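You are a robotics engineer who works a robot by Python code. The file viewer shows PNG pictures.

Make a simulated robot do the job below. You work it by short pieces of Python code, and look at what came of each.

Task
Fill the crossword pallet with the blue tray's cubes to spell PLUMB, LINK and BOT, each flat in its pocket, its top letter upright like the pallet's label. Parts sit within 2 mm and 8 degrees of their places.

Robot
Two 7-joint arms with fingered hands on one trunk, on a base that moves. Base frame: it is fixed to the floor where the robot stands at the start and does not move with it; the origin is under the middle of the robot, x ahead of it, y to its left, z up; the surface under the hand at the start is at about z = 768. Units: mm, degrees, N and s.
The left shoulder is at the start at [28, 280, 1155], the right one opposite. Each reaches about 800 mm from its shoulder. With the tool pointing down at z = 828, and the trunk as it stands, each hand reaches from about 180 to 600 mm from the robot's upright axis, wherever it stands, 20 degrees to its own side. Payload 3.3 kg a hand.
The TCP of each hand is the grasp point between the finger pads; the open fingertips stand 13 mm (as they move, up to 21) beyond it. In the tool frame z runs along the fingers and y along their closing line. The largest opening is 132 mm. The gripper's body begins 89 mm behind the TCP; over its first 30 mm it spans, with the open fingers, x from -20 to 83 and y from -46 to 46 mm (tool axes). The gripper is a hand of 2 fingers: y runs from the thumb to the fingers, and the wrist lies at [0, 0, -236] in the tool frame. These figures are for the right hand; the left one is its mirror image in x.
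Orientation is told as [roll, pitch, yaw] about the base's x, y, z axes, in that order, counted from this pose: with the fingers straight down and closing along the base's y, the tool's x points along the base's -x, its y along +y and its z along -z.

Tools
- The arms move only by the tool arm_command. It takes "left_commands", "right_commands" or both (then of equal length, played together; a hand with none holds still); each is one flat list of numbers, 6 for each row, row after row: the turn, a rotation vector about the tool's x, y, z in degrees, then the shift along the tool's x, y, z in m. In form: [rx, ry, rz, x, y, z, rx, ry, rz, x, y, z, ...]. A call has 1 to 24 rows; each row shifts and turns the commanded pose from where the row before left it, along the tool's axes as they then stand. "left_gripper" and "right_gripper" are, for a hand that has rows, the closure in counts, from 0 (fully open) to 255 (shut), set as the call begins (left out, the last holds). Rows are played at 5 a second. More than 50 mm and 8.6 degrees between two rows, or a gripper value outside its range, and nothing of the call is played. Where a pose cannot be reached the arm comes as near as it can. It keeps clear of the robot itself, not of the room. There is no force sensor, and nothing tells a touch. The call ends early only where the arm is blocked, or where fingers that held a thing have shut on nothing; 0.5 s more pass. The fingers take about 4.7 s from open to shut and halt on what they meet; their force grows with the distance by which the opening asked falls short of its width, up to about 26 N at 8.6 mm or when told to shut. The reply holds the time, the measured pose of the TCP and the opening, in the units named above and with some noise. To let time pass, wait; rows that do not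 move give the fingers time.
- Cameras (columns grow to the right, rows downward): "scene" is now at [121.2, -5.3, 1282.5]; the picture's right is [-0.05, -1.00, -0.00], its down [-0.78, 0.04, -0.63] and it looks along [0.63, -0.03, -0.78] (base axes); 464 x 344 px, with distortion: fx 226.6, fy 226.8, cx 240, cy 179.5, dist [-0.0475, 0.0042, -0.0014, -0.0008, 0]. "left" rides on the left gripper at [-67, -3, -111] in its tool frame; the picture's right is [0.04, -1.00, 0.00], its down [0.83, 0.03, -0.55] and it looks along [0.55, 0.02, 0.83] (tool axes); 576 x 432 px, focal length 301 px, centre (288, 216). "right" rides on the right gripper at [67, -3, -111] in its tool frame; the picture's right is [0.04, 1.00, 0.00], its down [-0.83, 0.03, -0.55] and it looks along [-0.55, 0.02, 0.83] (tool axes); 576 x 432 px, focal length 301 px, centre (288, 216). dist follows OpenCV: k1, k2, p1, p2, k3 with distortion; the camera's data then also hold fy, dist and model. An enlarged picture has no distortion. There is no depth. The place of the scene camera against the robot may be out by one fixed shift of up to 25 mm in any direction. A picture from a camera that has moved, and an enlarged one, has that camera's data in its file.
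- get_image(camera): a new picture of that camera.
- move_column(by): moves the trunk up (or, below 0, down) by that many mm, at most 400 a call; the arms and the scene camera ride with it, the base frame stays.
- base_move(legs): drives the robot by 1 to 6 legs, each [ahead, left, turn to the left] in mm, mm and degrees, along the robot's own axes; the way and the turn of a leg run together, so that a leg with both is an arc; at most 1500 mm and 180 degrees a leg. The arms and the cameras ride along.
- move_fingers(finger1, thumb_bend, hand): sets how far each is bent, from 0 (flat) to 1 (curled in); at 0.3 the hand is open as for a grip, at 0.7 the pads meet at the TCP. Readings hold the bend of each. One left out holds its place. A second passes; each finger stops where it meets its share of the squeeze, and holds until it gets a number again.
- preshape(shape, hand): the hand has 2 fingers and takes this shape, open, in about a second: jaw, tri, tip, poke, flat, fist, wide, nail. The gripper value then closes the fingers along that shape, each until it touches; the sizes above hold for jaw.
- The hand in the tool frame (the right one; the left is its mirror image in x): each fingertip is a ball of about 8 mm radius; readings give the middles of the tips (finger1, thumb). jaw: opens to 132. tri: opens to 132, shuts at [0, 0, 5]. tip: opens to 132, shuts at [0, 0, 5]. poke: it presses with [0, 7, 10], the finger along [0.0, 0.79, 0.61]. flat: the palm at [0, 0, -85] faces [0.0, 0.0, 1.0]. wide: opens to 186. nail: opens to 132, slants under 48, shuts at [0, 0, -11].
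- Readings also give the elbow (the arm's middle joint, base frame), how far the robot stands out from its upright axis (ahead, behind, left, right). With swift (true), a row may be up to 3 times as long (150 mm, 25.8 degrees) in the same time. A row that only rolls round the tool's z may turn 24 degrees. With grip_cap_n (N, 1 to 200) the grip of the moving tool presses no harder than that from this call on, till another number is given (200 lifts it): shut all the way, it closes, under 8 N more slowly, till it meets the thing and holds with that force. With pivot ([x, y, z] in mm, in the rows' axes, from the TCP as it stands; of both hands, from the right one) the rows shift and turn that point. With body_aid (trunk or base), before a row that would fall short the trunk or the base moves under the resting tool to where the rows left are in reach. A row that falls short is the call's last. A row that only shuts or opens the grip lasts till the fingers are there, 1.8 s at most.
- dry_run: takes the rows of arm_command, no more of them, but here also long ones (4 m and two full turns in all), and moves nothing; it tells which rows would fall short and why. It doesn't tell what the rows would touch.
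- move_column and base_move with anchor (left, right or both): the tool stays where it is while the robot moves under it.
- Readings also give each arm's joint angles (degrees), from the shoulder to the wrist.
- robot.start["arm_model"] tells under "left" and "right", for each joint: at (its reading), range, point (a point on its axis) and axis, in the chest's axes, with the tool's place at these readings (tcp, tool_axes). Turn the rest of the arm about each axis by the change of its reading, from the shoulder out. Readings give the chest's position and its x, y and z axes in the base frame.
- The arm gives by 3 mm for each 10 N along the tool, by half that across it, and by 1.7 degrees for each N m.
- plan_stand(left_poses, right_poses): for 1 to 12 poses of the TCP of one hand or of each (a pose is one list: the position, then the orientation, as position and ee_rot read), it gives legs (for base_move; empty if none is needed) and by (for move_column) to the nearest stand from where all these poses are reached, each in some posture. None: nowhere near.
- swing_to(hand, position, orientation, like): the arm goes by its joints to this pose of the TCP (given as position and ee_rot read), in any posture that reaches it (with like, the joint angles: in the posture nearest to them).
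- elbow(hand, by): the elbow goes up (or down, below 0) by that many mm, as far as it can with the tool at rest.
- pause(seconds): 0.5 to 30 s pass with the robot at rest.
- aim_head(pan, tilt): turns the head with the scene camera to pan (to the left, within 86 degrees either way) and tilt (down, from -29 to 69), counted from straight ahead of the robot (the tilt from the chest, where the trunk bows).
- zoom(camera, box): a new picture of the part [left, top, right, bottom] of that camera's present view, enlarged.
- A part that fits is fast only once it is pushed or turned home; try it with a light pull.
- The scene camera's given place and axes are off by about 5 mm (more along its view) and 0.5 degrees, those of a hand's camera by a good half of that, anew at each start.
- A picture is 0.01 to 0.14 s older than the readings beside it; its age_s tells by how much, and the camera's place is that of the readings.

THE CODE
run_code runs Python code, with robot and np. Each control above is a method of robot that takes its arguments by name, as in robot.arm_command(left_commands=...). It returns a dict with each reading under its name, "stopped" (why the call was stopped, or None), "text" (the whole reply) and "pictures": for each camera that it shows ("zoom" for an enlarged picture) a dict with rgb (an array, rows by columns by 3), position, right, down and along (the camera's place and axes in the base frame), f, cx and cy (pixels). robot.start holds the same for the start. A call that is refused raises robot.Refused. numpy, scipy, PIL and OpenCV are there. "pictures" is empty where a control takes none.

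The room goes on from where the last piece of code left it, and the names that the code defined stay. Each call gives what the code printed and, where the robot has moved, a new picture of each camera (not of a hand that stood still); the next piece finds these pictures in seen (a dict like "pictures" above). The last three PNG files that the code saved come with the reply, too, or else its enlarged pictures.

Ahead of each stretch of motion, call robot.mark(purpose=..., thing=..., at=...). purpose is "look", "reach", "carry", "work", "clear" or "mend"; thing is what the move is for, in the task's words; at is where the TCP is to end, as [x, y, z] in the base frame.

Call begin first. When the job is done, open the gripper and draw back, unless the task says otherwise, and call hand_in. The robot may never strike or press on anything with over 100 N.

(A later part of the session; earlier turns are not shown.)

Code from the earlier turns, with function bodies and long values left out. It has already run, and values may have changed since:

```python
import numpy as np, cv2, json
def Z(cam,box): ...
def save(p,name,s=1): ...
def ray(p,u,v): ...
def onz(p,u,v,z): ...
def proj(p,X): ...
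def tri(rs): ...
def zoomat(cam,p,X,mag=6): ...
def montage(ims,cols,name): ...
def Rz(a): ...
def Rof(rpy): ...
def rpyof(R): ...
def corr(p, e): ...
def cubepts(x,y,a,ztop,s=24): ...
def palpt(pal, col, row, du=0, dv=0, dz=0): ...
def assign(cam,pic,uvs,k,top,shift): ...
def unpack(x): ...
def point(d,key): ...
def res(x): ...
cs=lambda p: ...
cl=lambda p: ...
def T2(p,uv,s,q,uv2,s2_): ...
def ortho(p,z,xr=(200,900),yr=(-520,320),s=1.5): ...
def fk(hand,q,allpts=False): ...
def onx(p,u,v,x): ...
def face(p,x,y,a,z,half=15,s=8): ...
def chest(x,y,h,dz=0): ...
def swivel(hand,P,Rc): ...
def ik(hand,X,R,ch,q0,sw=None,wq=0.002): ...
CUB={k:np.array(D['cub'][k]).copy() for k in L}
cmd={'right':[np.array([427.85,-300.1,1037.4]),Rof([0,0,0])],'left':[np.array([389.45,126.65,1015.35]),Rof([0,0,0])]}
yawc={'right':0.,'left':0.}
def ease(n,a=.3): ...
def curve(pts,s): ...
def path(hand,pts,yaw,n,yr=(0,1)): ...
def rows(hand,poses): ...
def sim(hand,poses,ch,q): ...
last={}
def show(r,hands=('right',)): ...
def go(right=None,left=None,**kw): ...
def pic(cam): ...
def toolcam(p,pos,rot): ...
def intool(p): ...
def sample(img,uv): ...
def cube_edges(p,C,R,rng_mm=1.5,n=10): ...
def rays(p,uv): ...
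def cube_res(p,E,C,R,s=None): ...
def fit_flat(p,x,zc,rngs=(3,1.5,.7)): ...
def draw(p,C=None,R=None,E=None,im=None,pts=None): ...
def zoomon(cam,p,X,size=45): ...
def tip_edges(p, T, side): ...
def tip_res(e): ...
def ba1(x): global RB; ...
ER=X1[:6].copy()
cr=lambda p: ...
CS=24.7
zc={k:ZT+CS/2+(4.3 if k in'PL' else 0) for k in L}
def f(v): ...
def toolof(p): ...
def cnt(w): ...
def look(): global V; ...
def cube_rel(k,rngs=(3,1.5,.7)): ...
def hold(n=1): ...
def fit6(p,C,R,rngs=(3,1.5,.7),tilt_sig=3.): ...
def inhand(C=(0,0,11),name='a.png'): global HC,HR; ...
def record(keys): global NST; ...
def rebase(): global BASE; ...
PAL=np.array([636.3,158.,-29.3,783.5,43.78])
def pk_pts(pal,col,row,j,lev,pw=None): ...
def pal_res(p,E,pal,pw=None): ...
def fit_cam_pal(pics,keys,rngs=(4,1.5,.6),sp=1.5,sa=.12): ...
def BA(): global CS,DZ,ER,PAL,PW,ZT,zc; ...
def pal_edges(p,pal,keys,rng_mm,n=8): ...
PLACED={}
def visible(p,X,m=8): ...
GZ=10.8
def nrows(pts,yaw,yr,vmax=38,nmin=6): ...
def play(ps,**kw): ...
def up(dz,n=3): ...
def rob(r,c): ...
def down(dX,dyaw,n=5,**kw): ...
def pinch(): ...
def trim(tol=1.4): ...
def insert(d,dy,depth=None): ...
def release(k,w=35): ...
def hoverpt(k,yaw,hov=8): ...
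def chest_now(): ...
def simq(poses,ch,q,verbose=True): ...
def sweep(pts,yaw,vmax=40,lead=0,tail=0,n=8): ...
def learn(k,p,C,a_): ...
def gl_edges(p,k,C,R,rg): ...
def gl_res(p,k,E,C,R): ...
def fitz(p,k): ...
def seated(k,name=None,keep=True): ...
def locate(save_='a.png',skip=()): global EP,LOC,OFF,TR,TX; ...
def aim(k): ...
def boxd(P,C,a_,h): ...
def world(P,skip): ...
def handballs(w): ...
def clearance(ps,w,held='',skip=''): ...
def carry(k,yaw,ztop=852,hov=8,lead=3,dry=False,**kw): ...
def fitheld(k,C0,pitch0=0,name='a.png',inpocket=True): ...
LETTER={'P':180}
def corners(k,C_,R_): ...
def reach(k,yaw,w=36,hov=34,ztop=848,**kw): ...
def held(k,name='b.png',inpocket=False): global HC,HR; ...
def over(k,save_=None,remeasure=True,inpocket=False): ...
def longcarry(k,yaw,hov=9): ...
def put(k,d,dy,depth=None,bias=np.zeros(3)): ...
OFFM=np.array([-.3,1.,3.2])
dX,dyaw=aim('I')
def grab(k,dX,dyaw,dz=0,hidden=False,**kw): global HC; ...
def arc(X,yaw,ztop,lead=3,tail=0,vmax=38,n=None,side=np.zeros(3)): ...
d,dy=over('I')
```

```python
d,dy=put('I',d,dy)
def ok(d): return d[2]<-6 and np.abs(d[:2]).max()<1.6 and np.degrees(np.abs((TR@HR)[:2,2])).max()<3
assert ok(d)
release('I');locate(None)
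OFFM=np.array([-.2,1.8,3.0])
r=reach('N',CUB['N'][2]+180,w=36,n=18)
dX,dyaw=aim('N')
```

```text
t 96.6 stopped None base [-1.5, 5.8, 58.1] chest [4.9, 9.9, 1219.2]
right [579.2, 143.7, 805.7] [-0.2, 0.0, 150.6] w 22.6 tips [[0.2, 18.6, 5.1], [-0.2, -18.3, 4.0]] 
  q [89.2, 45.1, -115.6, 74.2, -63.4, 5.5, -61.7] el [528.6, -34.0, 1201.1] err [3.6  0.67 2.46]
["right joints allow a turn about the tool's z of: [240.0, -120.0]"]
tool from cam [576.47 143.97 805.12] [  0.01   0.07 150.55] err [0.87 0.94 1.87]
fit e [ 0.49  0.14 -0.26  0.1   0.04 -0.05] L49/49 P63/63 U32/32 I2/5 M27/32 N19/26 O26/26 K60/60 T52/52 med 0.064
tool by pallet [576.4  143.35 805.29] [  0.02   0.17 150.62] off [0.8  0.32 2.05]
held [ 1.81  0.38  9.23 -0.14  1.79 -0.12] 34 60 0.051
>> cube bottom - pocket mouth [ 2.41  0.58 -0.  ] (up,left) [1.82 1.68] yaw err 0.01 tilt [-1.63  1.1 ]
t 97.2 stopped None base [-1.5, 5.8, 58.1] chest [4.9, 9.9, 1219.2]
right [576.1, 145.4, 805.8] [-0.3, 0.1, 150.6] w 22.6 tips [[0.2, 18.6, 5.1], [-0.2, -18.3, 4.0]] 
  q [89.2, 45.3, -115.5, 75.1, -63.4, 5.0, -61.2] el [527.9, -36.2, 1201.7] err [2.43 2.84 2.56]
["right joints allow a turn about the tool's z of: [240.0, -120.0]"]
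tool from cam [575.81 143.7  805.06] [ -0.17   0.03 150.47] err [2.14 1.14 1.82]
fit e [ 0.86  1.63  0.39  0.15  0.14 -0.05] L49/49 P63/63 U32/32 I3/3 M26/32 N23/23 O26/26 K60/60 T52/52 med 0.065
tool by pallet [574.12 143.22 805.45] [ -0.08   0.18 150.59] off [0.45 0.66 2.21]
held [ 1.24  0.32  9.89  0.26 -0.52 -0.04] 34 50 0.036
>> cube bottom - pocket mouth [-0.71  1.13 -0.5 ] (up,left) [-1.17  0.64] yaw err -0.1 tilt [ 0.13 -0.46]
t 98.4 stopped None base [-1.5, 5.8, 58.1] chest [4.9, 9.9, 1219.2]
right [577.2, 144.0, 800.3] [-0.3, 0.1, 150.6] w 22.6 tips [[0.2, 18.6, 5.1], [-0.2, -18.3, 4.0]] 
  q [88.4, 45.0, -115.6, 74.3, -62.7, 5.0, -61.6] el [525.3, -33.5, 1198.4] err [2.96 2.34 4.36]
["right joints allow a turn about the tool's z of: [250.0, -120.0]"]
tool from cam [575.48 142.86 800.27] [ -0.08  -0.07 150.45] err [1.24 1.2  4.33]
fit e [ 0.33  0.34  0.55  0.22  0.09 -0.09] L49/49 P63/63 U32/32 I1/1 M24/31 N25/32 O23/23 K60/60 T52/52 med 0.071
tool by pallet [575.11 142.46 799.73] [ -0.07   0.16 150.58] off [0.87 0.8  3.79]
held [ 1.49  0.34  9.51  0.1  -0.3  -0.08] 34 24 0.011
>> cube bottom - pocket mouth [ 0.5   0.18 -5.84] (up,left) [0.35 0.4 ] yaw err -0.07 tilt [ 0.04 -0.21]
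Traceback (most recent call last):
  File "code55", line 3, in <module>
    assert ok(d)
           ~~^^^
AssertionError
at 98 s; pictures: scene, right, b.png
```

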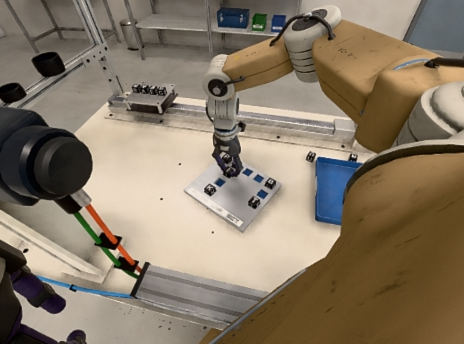

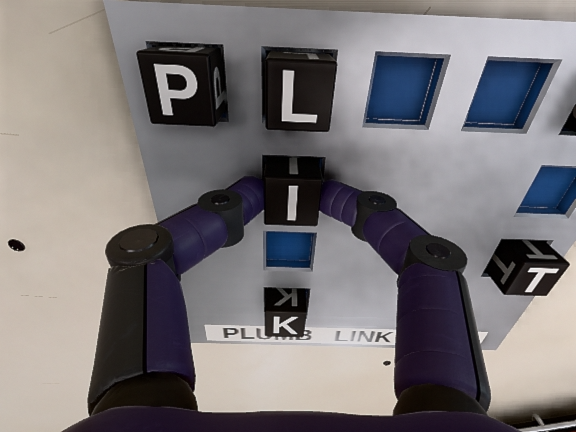

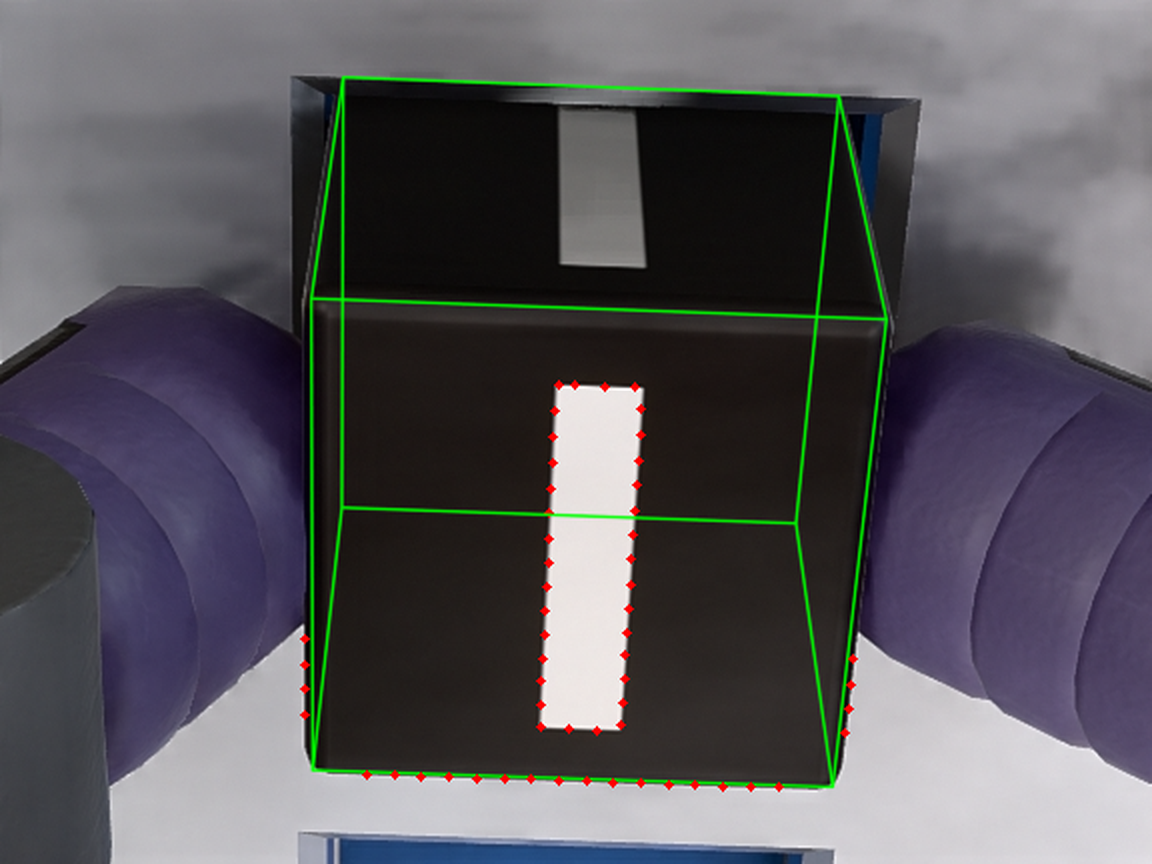

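```python
def put(k,d,dy,depth=None,bias=np.zeros(3)):
    X=cmd['right'][0]-(d-bias)*[.7,.7,1];y=yawc['right']-dy*.6
    go([(X+[0,0,z],y) for z in(d[2]*.7,d[2]*.3+1,1.8)])
    d,dy=over(k,remeasure=False)
    if np.abs((d-bias)@Rz(PAL[2]))[:2].max()>1.6:
        go([(cmd['right'][0]-(d-bias)*[.7,.7,0]-[0,0,max(d[2]-1,0)],yawc['right'])]);d,dy=over(k,remeasure=False)
    depth=depth or min(8,HC[2]-1.7);X=cmd['right'][0]-(d-bias)*[.65,.65,1];y=yawc['right']
    go([(X+[0,0,z],y) for z in(min(d[2],.7),-1.8,-depth*.65,-depth)])
    return over(k,inpocket=True)
go([(cmd['right'][0]-[0,0,1.3],yawc['right'])])
release('I');locate(None);held('I','c.png',True);corners('I',HC,HR)
OFFM=np.array([-.2,1.8,3.0])
r=reach('N',CUB['N'][2]+180,w=36,n=18)
dX,dyaw=aim('N')
```

```text
t 98.7 stopped None base [-1.5, 5.8, 58.1] chest [4.9, 9.9, 1219.2]
right [575.6, 142.8, 799.9] [-0.3, 0.0, 150.7] w 22.6 tips [[0.2, 18.6, 5.1], [-0.2, -18.3, 4.0]] 
  q [88.3, 45.1, -115.6, 74.4, -62.5, 4.9, -61.6] el [526.4, -37.3, 1196.0] err [1.36 1.14 5.26]
["right joints allow a turn about the tool's z of: [250.0, -120.0]"]
t 99.8 stopped None base [-1.5, 5.8, 58.1] chest [4.9, 9.9, 1219.2]
right [578.0, 143.3, 798.2] [-0.3, 0.0, 150.7] w 35.9 tips [[-0.1, 25.9, 4.8], [0.4, -26.6, 5.4]] 
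  q [88.2, 45.1, -115.6, 74.3, -62.4, 4.9, -61.6] el [528.0, -34.0, 1194.2] err [3.76 1.64 3.56]
["right joints allow a turn about the tool's z of: [250.0, -120.0]"]
tool from cam [575.7  143.33 798.57] [ -0.16   0.02 150.63] err [1.46 1.67 3.92]
fit e [1.86 0.05 0.5  0.14 0.06 0.06] L49/49 P63/63 U32/32 M25/32 N25/32 O23/23 K60/60 T52/52 med 0.072
tool by pallet [574.76 141.56 798.01] [ -0.08   0.16 150.61] off [ 0.52 -0.1   3.36]
I seated offset [ 0.51  0.07 -0.07 -0.12] 34 / 34 0.017
held [ 1.47 -0.56 10.19 -0.05  0.25  0.01] 34 27 0.011
corners in pocket frame (up,left,z)
 [[-12.   -12.06  16.44]
 [-11.94  12.72  16.45]
 [ 12.84  12.67  16.63]
 [ 12.78 -12.11  16.62]
 [-11.83 -12.05  -8.34]
 [-11.77  12.73  -8.33]
 [ 13.01  12.68  -8.15]
 [ 12.95 -12.1   -8.16]] 
tips [-0.98 -0.25 10.03]
19 rows, lead 2 {'f-I': 5.1, 'f-N': 19.9, 'f-P': 22.8, 'f-L': 27.2}
t 103.9 stopped None base [-1.5, 5.8, 58.1] chest [3.9, 7.6, 1218.1]
right [555.3, -334.6, 826.7] [-0.2, 0.2, 78.3] w 37.0 tips [[-0.1, 25.9, 4.8], [0.2, -27.3, 4.8]] 
  q [82.0, 126.0, -111.6, 96.4, -60.3, 1.7, -50.4] el [380.9, -385.2, 1235.5] err [-0.86  1.92  5.1 ]
["right joints allow a turn about the tool's z of: [230.0, -130.0]"]
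tool from cam [ 553.58 -334.12  825.67] [-0.23  0.28 78.43] err [-2.58  2.4   4.06]
N cube [ 554.94 -336.    779.72 -101.25] (np.float64(24.77), 0.035, 60, 60) move [  1.36  -1.88 -35.15] turn 0.32
at 104 s; pictures: scene, right, b.png, c.png, a.png
```

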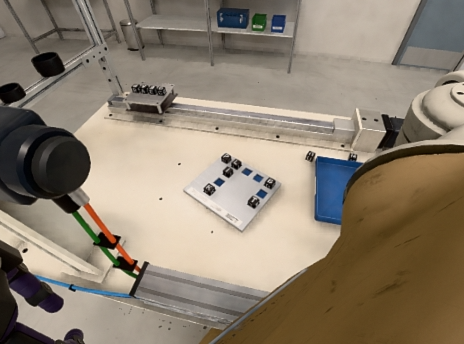

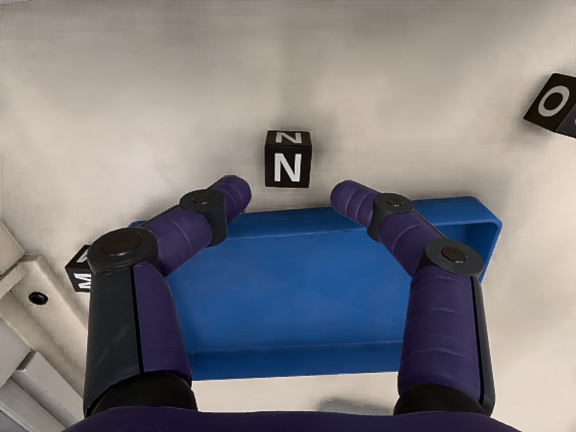

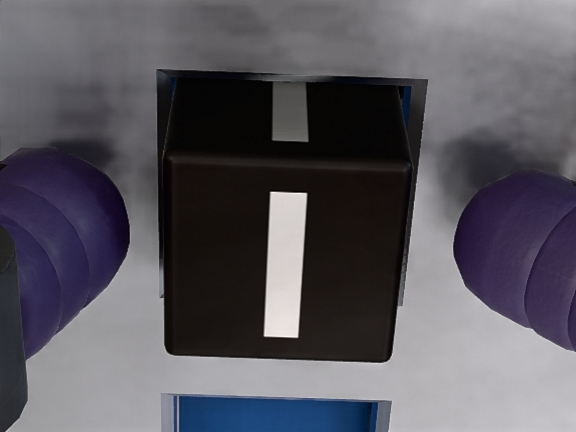

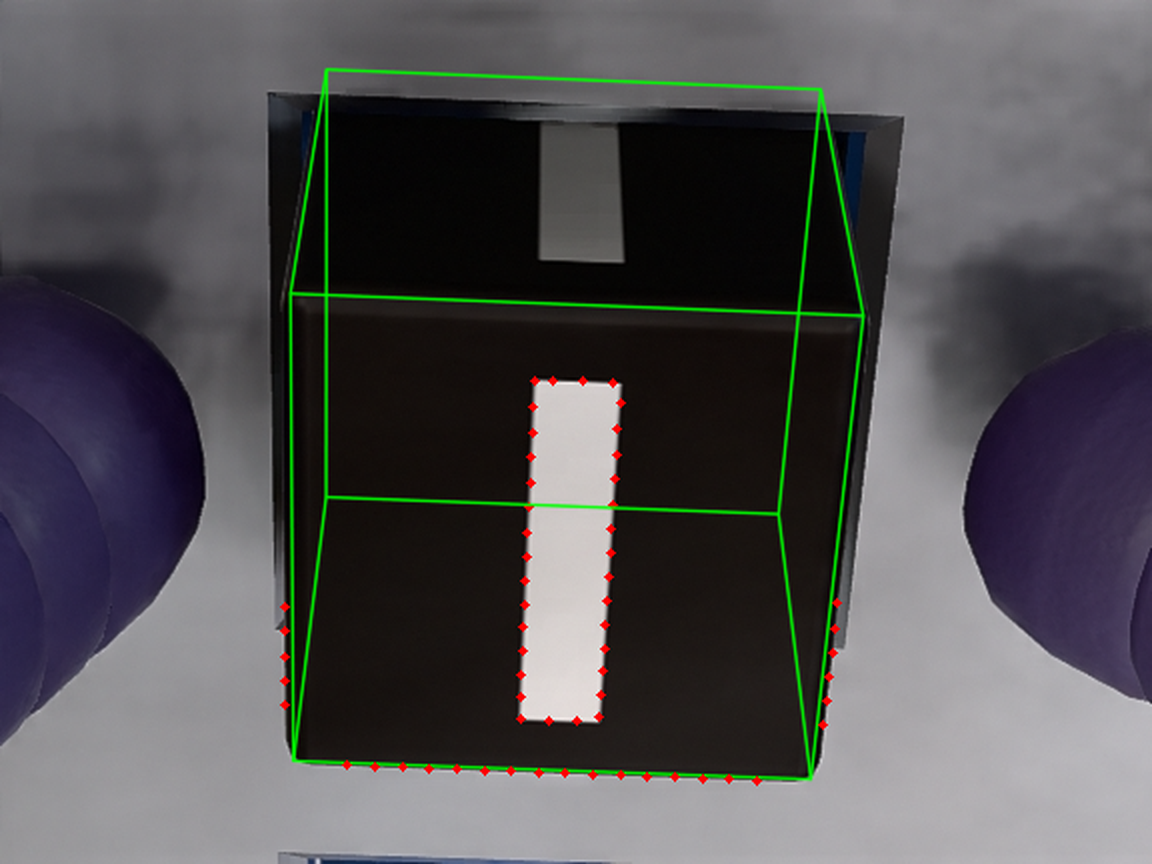

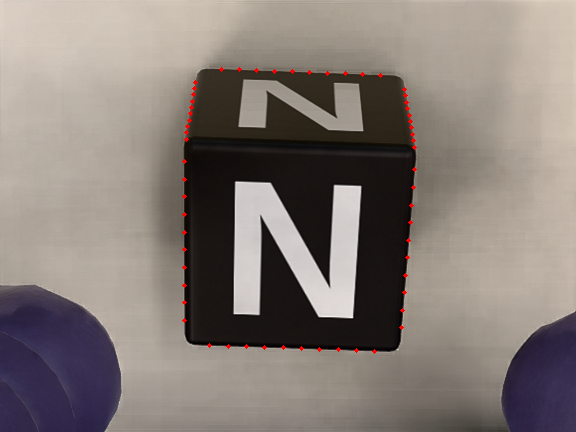

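```python
OFFM=np.array([-.8,1.9,3.4])
grab('N',dX,dyaw)
z=corr(intool(Z('right',[243,160,339,232])),ER)
def flat_top(z,s=40,half=11):
    t=np.arange(half,-half,-1/s)-.5/s;U_,V_=np.meshgrid(t,t,indexing='ij')
    X=np.stack([U_.ravel(),V_.ravel(),np.full(U_.size,CS/2)],1)@(HR@Rz(180)).T+HC
    uv=proj(z,X).astype(np.float32);im=cv2.remap(z['rgb'],uv[:,0].reshape(U_.shape),uv[:,1].reshape(U_.shape),cv2.INTER_CUBIC)[...,1].astype(float)
    a_,b_=np.percentile(im,[20,90]);return np.clip((im-a_)/(b_-a_),0,1)
im=flat_top(z);m=im>.5;rr=np.where(m.any(1))[0]
for dd in(10,40,120,200,280):
    runs=lambda row:np.diff(np.where(np.diff(row.astype(int)))[0])/40
    print(dd,runs(m[rr[0]+dd]),runs(m[rr[-1]-dd])[::-1])
print(rr[0]/40-11,rr[-1]/40-11)
save((np.dstack([im,im[::-1,::-1],im[::-1,::-1]])*255).astype(np.uint8),'a.png')
```

```text
t 105.4 stopped None base [-1.5, 5.8, 58.1] chest [3.9, 7.6, 1218.1]
right [558.1, -337.4, 792.9] [-0.2, 0.2, 78.4] w 37.0 tips [[-0.1, 25.9, 4.8], [0.2, -27.3, 4.8]] 
  q [85.6, 122.9, -121.0, 92.1, -54.1, 1.3, -51.5] el [395.3, -375.4, 1217.2] err [0.94 0.89 5.62]
["right joints allow a turn about the tool's z of: [240.0, -140.0]"]
held [-0.31  0.37 12.73 -0.13 -0.25 -0.23] 75 91 0.031
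10 [3.95 6.65 2.95] [4.05 6.55 2.98]
40 [4.38 6.22 2.95] [4.47 6.12 2.98]
120 [5.53 5.08 2.95] [5.58 5.   2.95]
200 [2.9  0.6  3.15 3.95 2.95] [2.9  0.65 3.17 3.85 2.98]
280 [2.95 1.7  3.15 2.8  2.95] [2.95 1.75 3.15 2.73 2.95]
-8.0 7.850000000000001
at 105 s; pictures: scene, right, c.png, a.png
```

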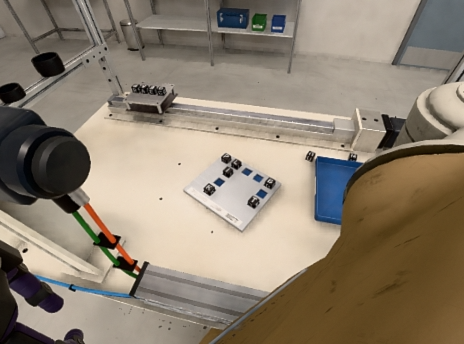

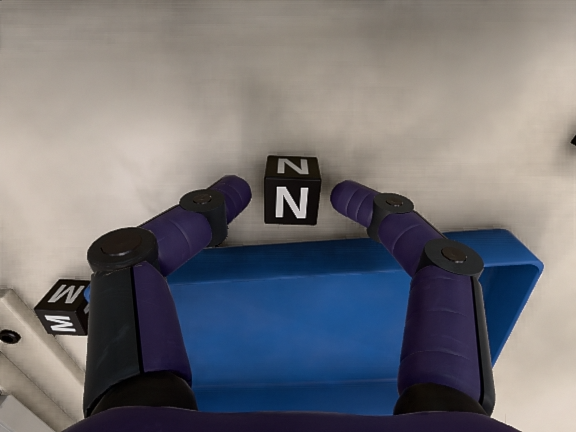

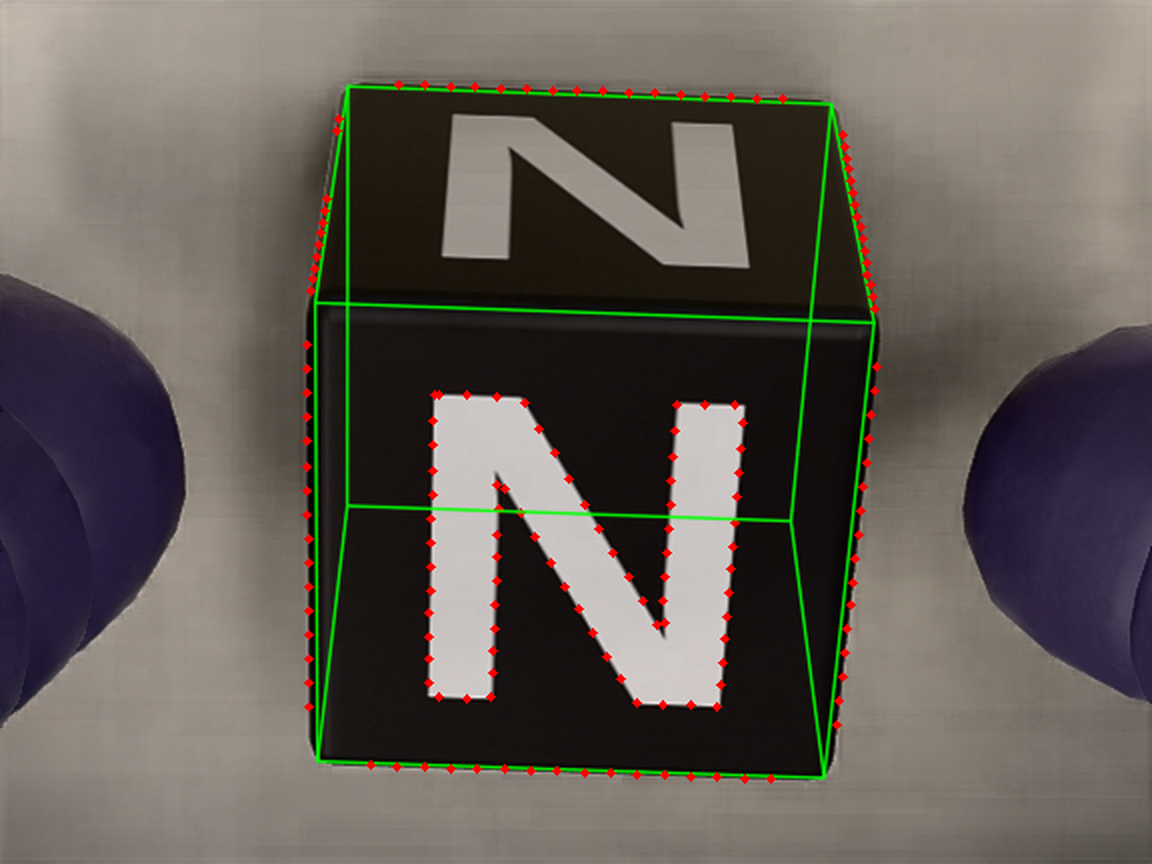

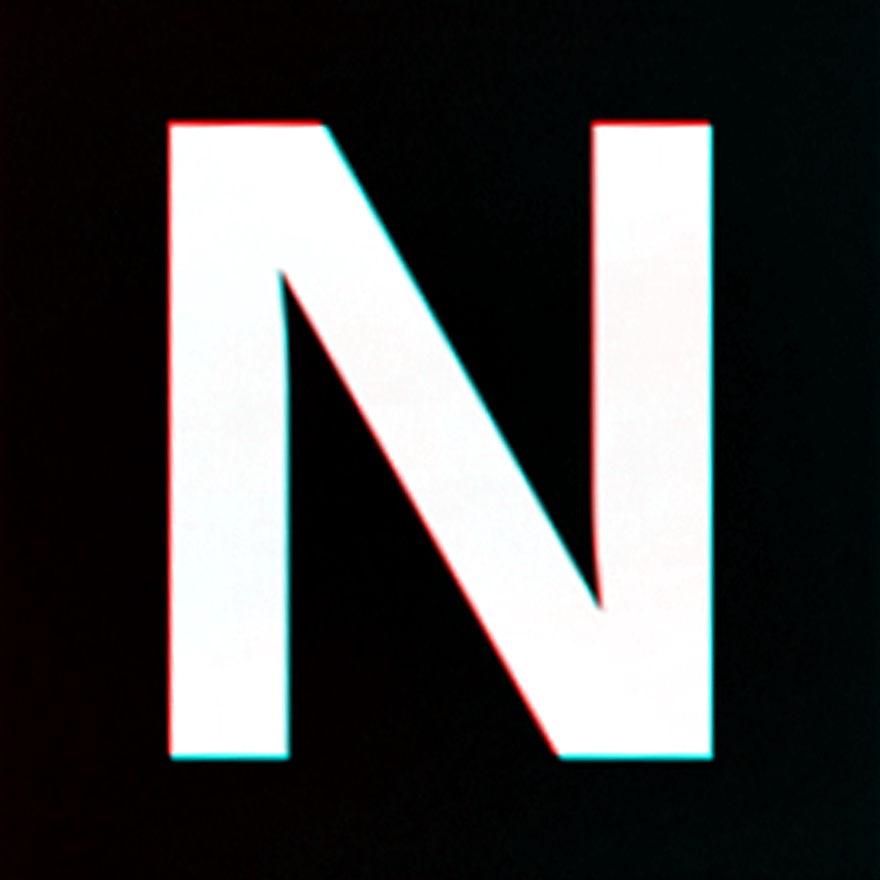

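```python
def pinch(k=None):
    e=HC[2]-GZ;ps=hold()
    if abs(e)>1.1:
        X=cmd['right'][0]-[0,0,.7*e];ps=[(X,yawc['right'])]*4
    r=go(ps,right_gripper=255,grip_cap_n=10)
    assert 20<r['right_grip_width']<24
    if k: held(k,'c.png',True)
pinch('N')
OFF=np.array([0,-.3,3.0])
r=carry('N',151.1,n=18,tail=1,hov=9,vmax=42)
d,dy=over('N')
```

```text
t 106.7 stopped None base [-1.5, 5.8, 58.1] chest [3.9, 7.6, 1218.1]
right [557.2, -336.5, 791.7] [-0.2, 0.2, 78.4] w 21.8 tips [[-0.5, 19.2, 4.7], [0.2, -18.1, 3.9]] 
  q [85.8, 122.8, -121.5, 92.1, -53.7, 1.2, -51.6] el [395.3, -375.4, 1217.2] err [0.04 1.79 5.77]
["right joints allow a turn about the tool's z of: [240.0, -140.0]"]
held [-0.36  0.61 10.4   0.35  0.04 -0.16] 75 27 0.015
19 rows {'c-I': 16.4, 'c-K': 19.0, 'f-I': 24.2, 'f-K': 24.9}
t 111.0 stopped None base [-1.5, 5.8, 58.1] chest [4.9, 11.2, 1221.5]
right [539.4, 166.7, 816.2] [-0.2, 0.1, 150.7] w 21.6 tips [[-0.5, 19.2, 4.7], [0.2, -18.1, 3.9]] 
  q [89.9, 42.3, -113.4, 80.5, -65.8, 2.6, -53.6] el [522.3, -19.3, 1204.4] err [1.14 3.38 3.73]
["right joints allow a turn about the tool's z of: [230.0, -130.0]"]
tool from cam [538.52 166.25 815.56] [ -0.06   0.03 150.64] err [0.27 2.94 3.09]
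fit e [ 1.2   0.04  0.05  0.05  0.06 -0.04] I30/33 N6/9 K60/60 T41/41 med 0.019
tool by pallet [537.96 165.04 815.48] [ -0.04   0.08 150.71] off [-0.3   1.73  3.01]
held [-0.45  0.68 10.52  0.39 -0.07 -0.15] 75 59 0.021
>> cube bottom - pocket mouth [-0.35  2.1   8.89] (up,left) [-1.33  1.66] yaw err 0.13 tilt [-0.22 -0.37]
at 111 s; pictures: scene, right, c.png, b.png
```

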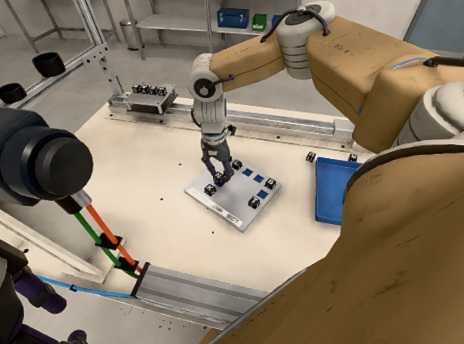

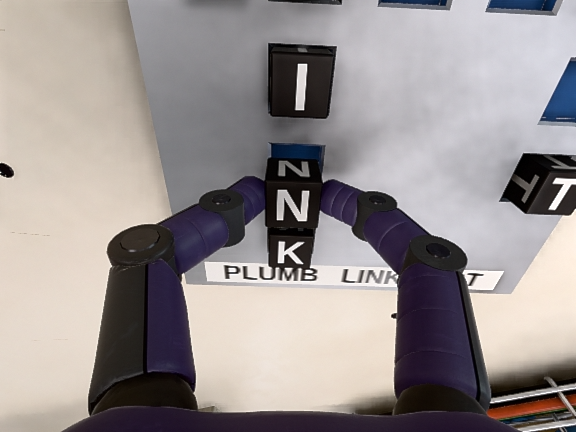

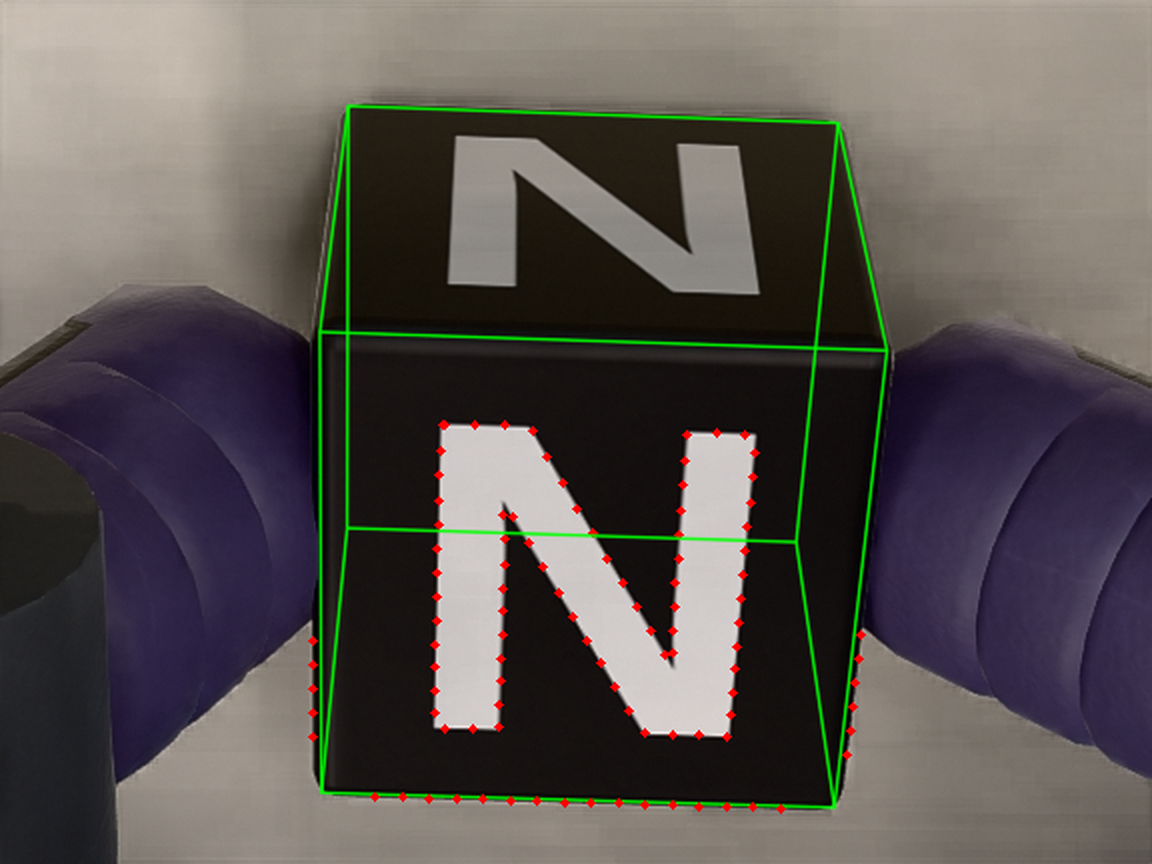

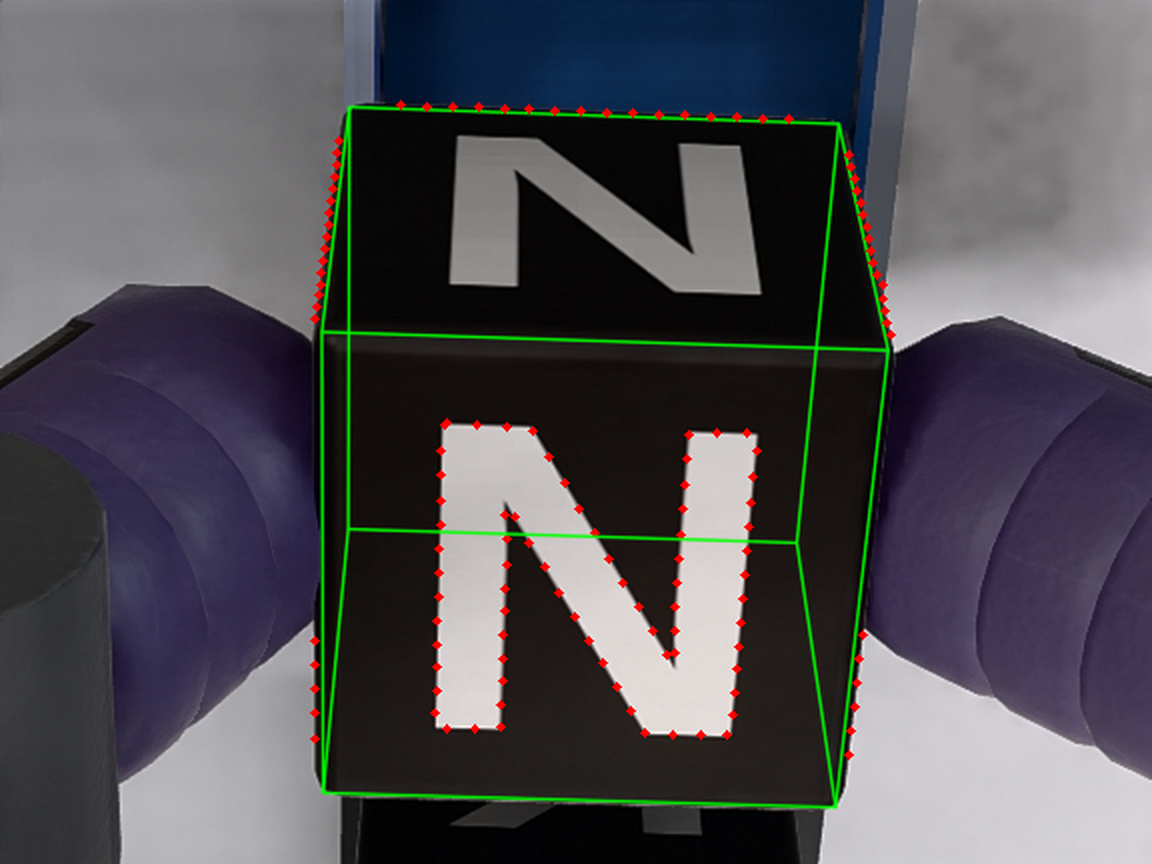

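```python
d,dy=put('N',np.array([.1,1.6,d[2]]),dy)
# look ahead: way to O
def peek(k,yaw,hov=34,ztop=848,**kw):
    ps=arc(np.r_[CUB[k][:2],zc[k]+GZ+hov]-OFFM,yaw,ztop,lead=2,**kw)
    print(len(ps),robot.dry_run(right_commands=rows('right',(ps+[(ps[-1][0]-[0,0,hov],yaw)])[-24:])[0])['text']);return ps
ps=peek('O',CUB['O'][2]+180,n=18)
np.set_printoptions(precision=1);q=simq(ps,chest_now(),last['right_joint angles']);np.set_printoptions(precision=2)
```

```text
t 111.9 stopped None base [-1.5, 5.8, 58.1] chest [4.9, 11.2, 1221.5]
right [540.4, 163.7, 809.2] [0.0, 0.0, 150.7] w 21.6 tips [[-0.5, 19.2, 4.7], [0.2, -18.1, 3.9]] 
  q [88.9, 42.2, -113.6, 79.7, -65.0, 2.5, -54.3] el [521.4, -19.3, 1202.1] err [2.21 1.5  3.82]
["right joints allow a turn about the tool's z of: [230.0, -130.0]"]
tool from cam [539.36 164.44 808.71] [  0.01   0.08 150.59] err [1.18 2.25 3.33]
fit e [ 1.32 -0.32 -0.15  0.06  0.11 -0.07] I30/34 N2/5 K60/60 T36/36 med 0.015
tool by pallet [539.06 162.83 808.59] [  0.05   0.13 150.71] off [0.88 0.64 3.21]
>> cube bottom - pocket mouth [ 0.76 -0.16  1.99] (up,left) [0.74 0.23] yaw err 0.14 tilt [-0.22 -0.26]
t 113.0 stopped None base [-1.5, 5.8, 58.1] chest [5.0, 11.3, 1221.5]
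right [539.4, 163.5, 798.1] [-0.1, 0.0, 150.7] w 21.6 tips [[-0.4, 18.3, 4.6], [0.2, -18.1, 3.9]] 
  q [87.5, 41.9, -113.8, 78.9, -63.6, 2.0, -54.6] el [519.1, -21.0, 1196.2] err [1.71 1.2  2.71]
["right joints allow a turn about the tool's z of: [240.0, -130.0]"]
tool from cam [540.1  163.51 797.91] [  0.04   0.08 150.66] err [2.4  1.21 2.52]
fit e [ 2.12  0.98  0.74  0.03  0.07 -0.03] I34/34 N1/1 K60/60 T5/5 med 0.013
tool by pallet [538.03 162.01 797.8 ] [  0.08   0.11 150.73] off [ 0.33 -0.29  2.42]
held [-0.42  0.63 10.39  0.22 -0.07 -0.04] 75 27 0.013
>> cube bottom - pocket mouth [-0.26 -0.99 -8.66] (up,left) [ 0.26 -0.99] yaw err 0.03 tilt [-0.1 -0.1]
21 every row is in reach
right fingertips at the last pose, as now bent (base frame): [[390.0, -331.0, 786.0], [423.0, -346.0, 787.0]]
  min [  73.7   41.4 -124.4   78.1  -74.8  -17.4  -55.2] max [  93.6  147.  -110.7  139.6  -46.8    3.1  -15.5] end [  76.1  146.9 -124.4  122.7  -46.8  -10.2  -41.4] err 0.0 step [4.9 9.6 3.9 8.7 6.2 2.8 7. ]
at 113 s; pictures: scene, right, b.png
```

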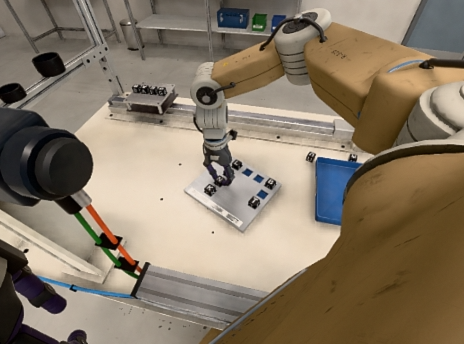

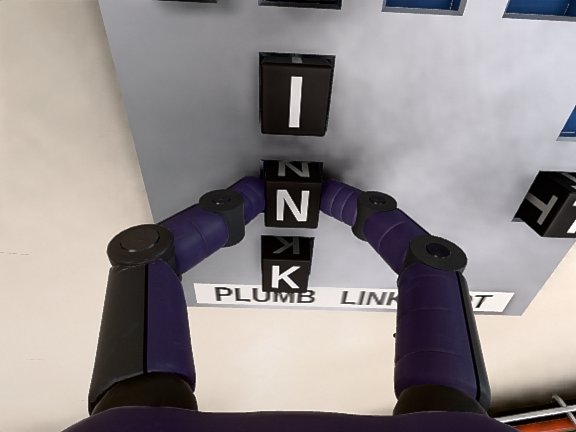

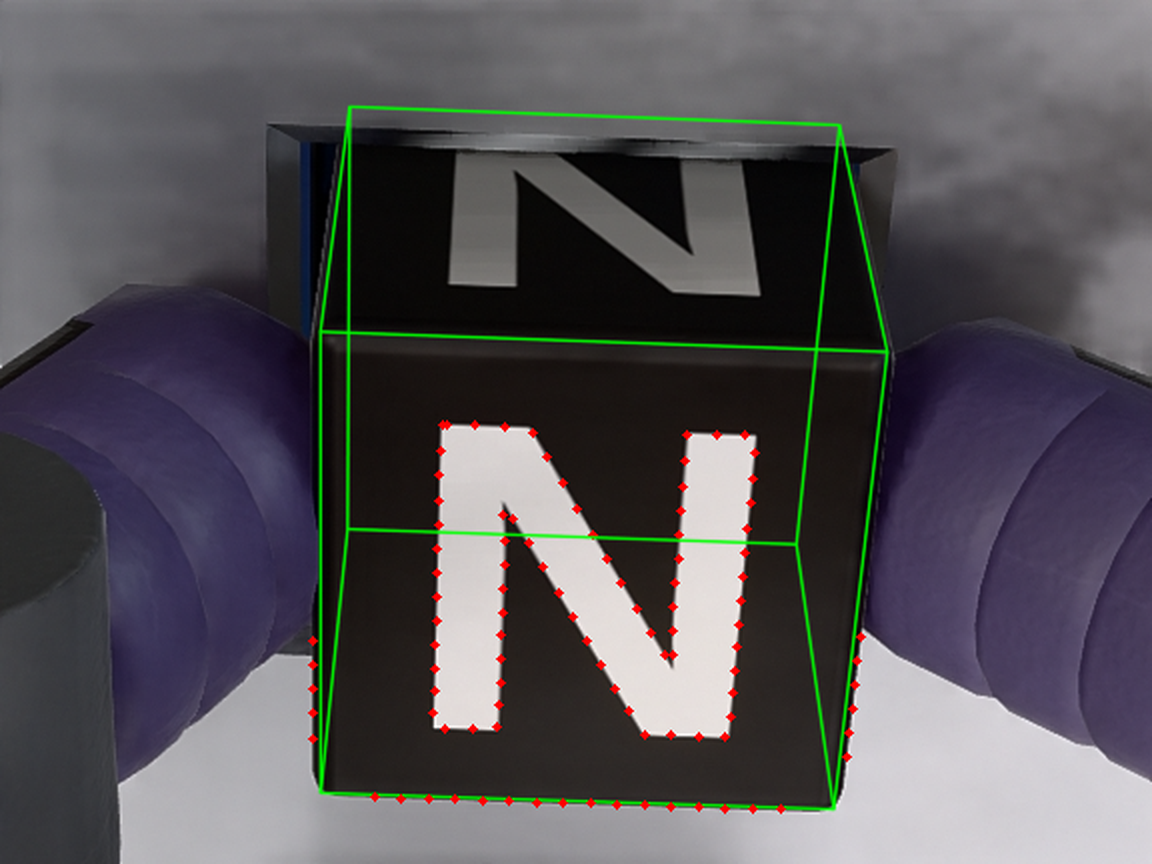

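```python
def arc(X,yaw,ztop,lead=3,tail=0,vmax=38,n=None,side=np.zeros(3),bulge=np.zeros(3)):
    A=cmd['right'][0];X=np.array(X,float);dy=yaw-yawc['right'];B=A+side
    pts=[A,[B[0],B[1],(A[2]+ztop)/2],np.array([A[0],A[1],ztop])+2*side,A*[.7,.7,0]+X*[.3,.3,0]+[0,0,ztop]+bulge,A*[.3,.3,0]+X*[.7,.7,0]+[0,0,ztop]+bulge,[X[0],X[1],ztop],X]
    for n in range(n or 8,45):
        P=curve(pts,ease(n,.35));m=n-lead-tail
        Y=yawc['right']+dy*np.r_[np.zeros(lead),ease(m,1.6/m),np.ones(tail)]
        if np.linalg.norm(np.diff(np.vstack([A,P]),axis=0),axis=1).max()<=vmax and np.abs(np.diff(Y)).max()<=8.55: break
    return [(P[i],Y[i]) for i in range(n)]
release('N');locate(None)
OFFM=np.array([-.5,1.8,3.8])
r=reach('O',CUB['O'][2]+180,w=37,n=20,vmax=42,bulge=np.array([50,0,0]))
dX,dyaw=aim('O')
```

```text
t 114.0 stopped None base [-1.5, 5.8, 58.1] chest [4.9, 11.2, 1221.5]
right [539.4, 163.2, 798.2] [-0.1, 0.0, 150.7] w 36.4 tips [[0.2, 25.3, 4.8], [-0.2, -26.2, 3.7]] 
  q [87.5, 41.9, -113.8, 79.0, -63.6, 2.0, -54.6] el [519.1, -21.0, 1196.2] err [1.71 0.9  2.81]
["right joints allow a turn about the tool's z of: [240.0, -130.0]"]
tool from cam [540.13 163.32 798.  ] [  0.04   0.09 150.63] err [2.43 1.02 2.61]
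fit e [ 2.17  0.97  0.63  0.03  0.09 -0.02] I34/34 K60/60 T6/6 med 0.016
tool by pallet [538.07 161.7  797.97] [  0.1    0.12 150.7 ] off [ 0.38 -0.59  2.58]
N seated offset [-0.07 -1.07 -0.21  0.04] 75 / 75 0.023
20 rows, lead 2 {'f-N': 5.7, 'f-O': 19.2, 'f-I': 25.9, 'f-K': 26.1}
t 118.6 stopped None base [-1.5, 5.8, 58.1] chest [4.3, 7.6, 1219.8]
right [405.0, -337.7, 823.8] [-0.1, 0.0, 67.1] w 37.5 tips [[0.2, 26.4, 5.0], [0.0, -26.7, 4.2]] 
  q [69.8, 144.5, -125.5, 124.9, -40.0, -9.7, -38.8] el [293.3, -405.6, 1284.0] err [-1.58  3.29  3.  ]
["right joints allow a turn about the tool's z of: [210.0, -140.0]"]
tool from cam [ 404.85 -337.94  822.85] [-0.21  0.03 66.84] err [-1.73  3.05  2.05]
O cube [ 404.79 -340.7   778.88 -112.82] (np.float64(24.64), 0.02, 60, 60) move [ -0.06  -2.77 -33.17] turn 0.34
at 119 s; pictures: scene, right, b.png, a.png
```

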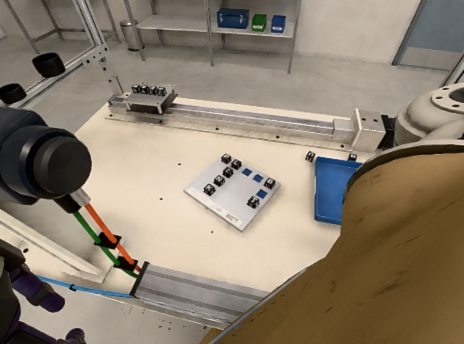

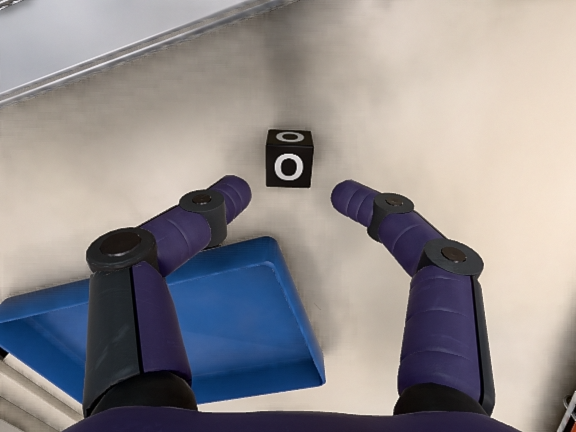

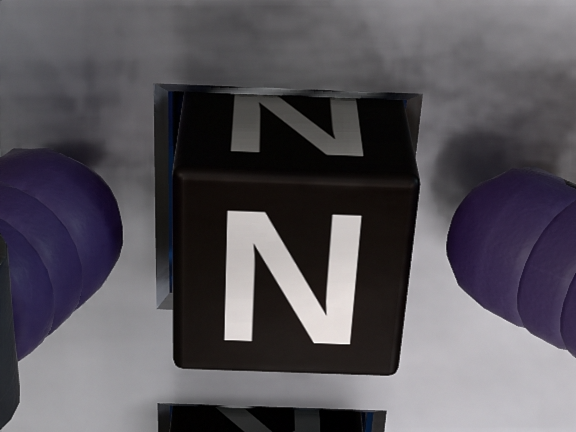

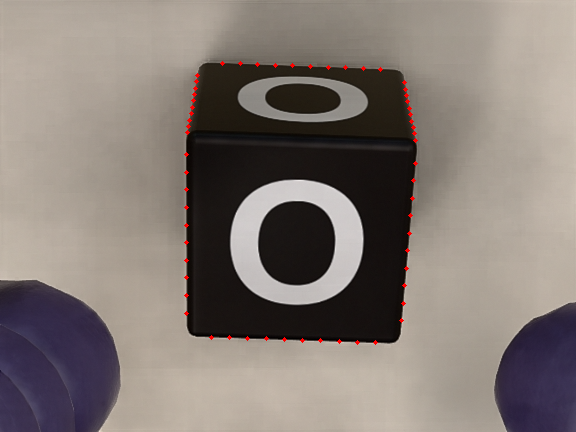

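```python
LETTER['O']=180
grab('O',dX,dyaw)
z=corr(intool(Z('right',[240,154,340,229])),ER)
def radial(org,ex,ey):
    img=z['rgb'][...,1].astype(float);th=np.radians(np.arange(0,360,3));out=[]
    for r0,r1,sn in((3.3,6.2,1),(6.2,9,-1)):
        rr=np.arange(r0,r1,.02);R_=[]
        for t in th:
            v=sample(img,proj(z,org+rr[:,None]*(np.cos(t)*ex+np.sin(t)*ey)));v=np.clip((v-v[:10].mean())/(v[-10:].mean()-v[:10].mean()),.25,.75);R_.append(r1-.02*((v-.25)*2).sum())
        F=np.fft.rfft(R_)/len(R_)*2;out.append(np.r_[F[0].real/2,F[2].real,F[3].real,F[3].imag,F[5].real,F[5].imag])
    return np.array(out)
Rl=HR@Rz(180);u_,l_,n_=Rl.T
np.set_printoptions(precision=3)
print('top\n',radial(HC+n_*CS/2,-l_,u_));print('side\n',radial(HC+u_*CS/2,l_,n_));np.set_printoptions(precision=2)
```

```text
t 120.2 stopped None base [-1.5, 5.8, 58.1] chest [5.3, 7.4, 1219.0]
right [406.1, -340.1, 790.4] [-0.1, 0.0, 67.1] w 37.5 tips [[0.2, 26.4, 5.0], [0.0, -26.7, 4.2]] 
  q [69.9, 137.4, -135.3, 120.3, -29.2, -11.3, -39.6] el [324.9, -398.3, 1270.0] err [0.04 3.11 3.66]
["right joints allow a turn about the tool's z of: [210.0, -140.0]"]
held [ 0.72 -0.37 10.62 -0.23  0.03 -0.2 ] 58 95 0.022
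top
 [[ 4.738 -0.427  0.003  0.007  0.005  0.005]
 [ 7.609 -0.082  0.006 -0.011  0.006  0.006]]
side
 [[ 4.743 -0.413  0.004 -0.015  0.007  0.001]
 [ 7.611 -0.084  0.006 -0.018  0.007 -0.001]]
at 120 s; pictures: scene, right, c.png
```

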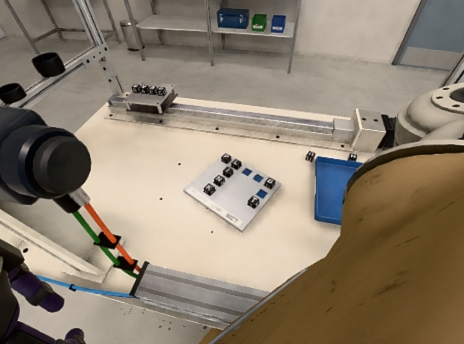

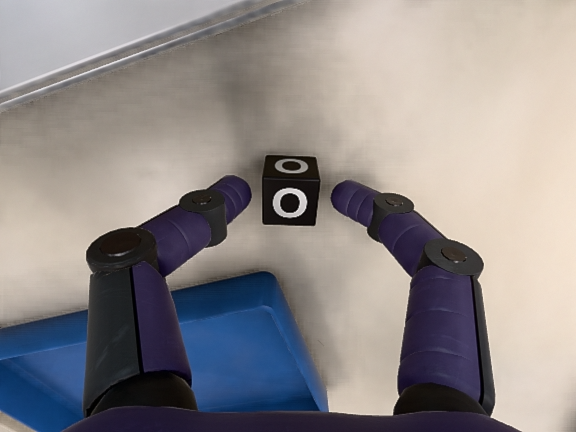

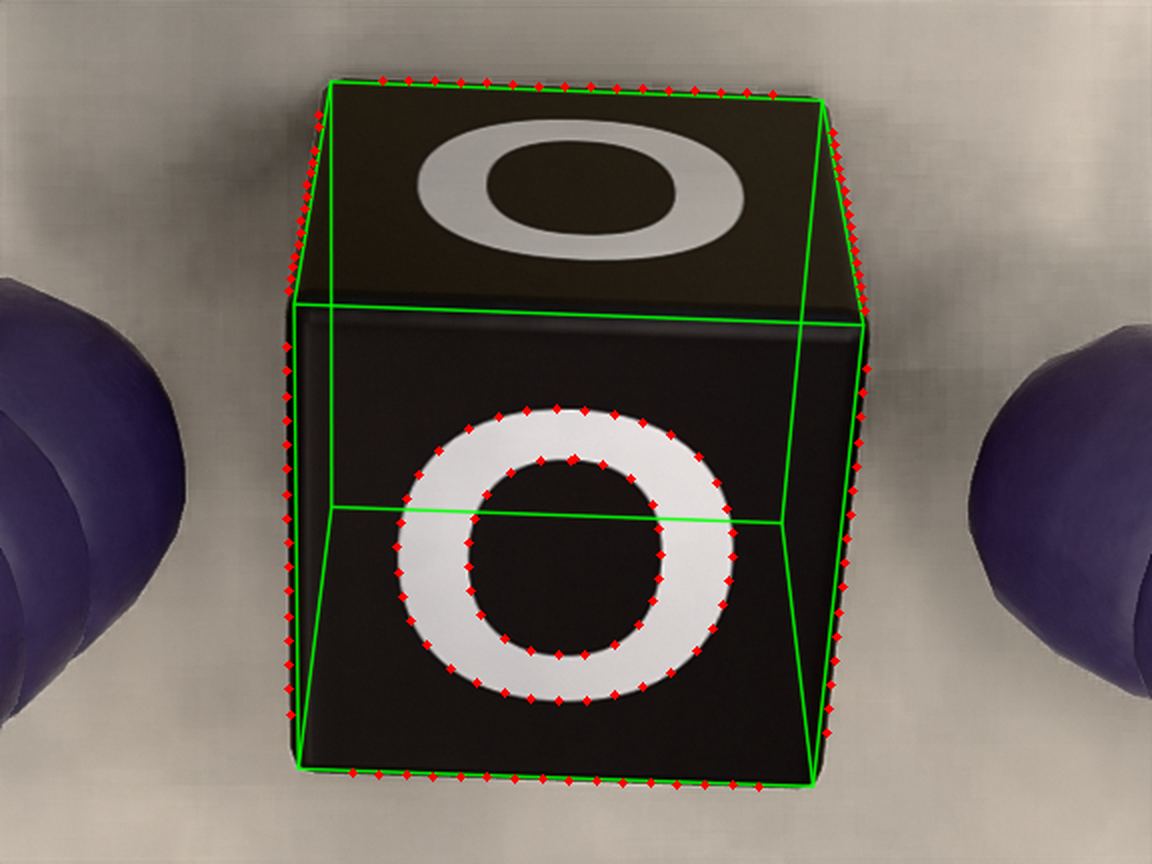

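```python
pinch('O')
OFF=np.array([-.3,.8,3.0])
r=carry('O',151.,n=17,tail=1,hov=9,bulge=np.array([45,0,0]))
d,dy=over('O')
```

```text
t 121.7 stopped None base [-1.5, 5.8, 58.1] chest [5.4, 7.4, 1219.0]
right [406.0, -340.1, 790.4] [-0.1, 0.0, 67.1] w 21.4 tips [[-0.2, 17.2, 5.6], [0.2, -19.0, 3.9]] 
  q [69.9, 137.5, -135.3, 120.4, -29.2, -11.3, -39.6] el [324.9, -398.3, 1270.0] err [-0.06  3.11  3.66]
["right joints allow a turn about the tool's z of: [210.0, -140.0]"]
held [ 0.71 -0.43 10.23 -0.95  0.02 -0.19] 58 25 0.016
17 rows {'c-B': 17.0, 'c-T': 18.8, 'f-T': 24.3, 'f-B': 24.6}
t 125.6 stopped None base [-1.5, 5.8, 58.1] chest [5.1, 9.6, 1219.6]
right [512.8, 29.3, 816.7] [0.1, -0.1, 150.7] w 21.4 tips [[-0.3, 18.4, 5.2], [0.2, -19.0, 3.9]] 
  q [72.6, 70.2, -90.7, 112.0, -75.2, -12.7, -52.6] el [536.0, -163.2, 1180.7] err [1.65 3.16 4.4 ]
["right joints allow a turn about the tool's z of: [220.0, -120.0]"]
tool from cam [511.53  27.88 817.05] [ -0.02  -0.13 150.6 ] err [0.39 1.74 4.76]
fit e [-0.27 -1.21  1.13  0.18  0.19 -0.13] M32/32 O5/8 U32/32 T49/52 L0/0 I34/34 N75/75 K60/60 med 0.046
tool by pallet [512.12  27.39 815.23] [  0.06   0.05 150.81] off [0.98 1.26 2.93]
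B seated offset [-0.29 -0.71 -0.3   0.03] 77 / 77 0.026
held [ 0.67 -0.14 10.35  0.38 -0.1  -0.18] 58 56 0.021
>> cube bottom - pocket mouth [1.12 0.28 8.81] (up,left) [0.84 0.79] yaw err 0.26 tilt [-0.11 -0.31]
at 126 s; pictures: scene, right, c.png, b.png
```

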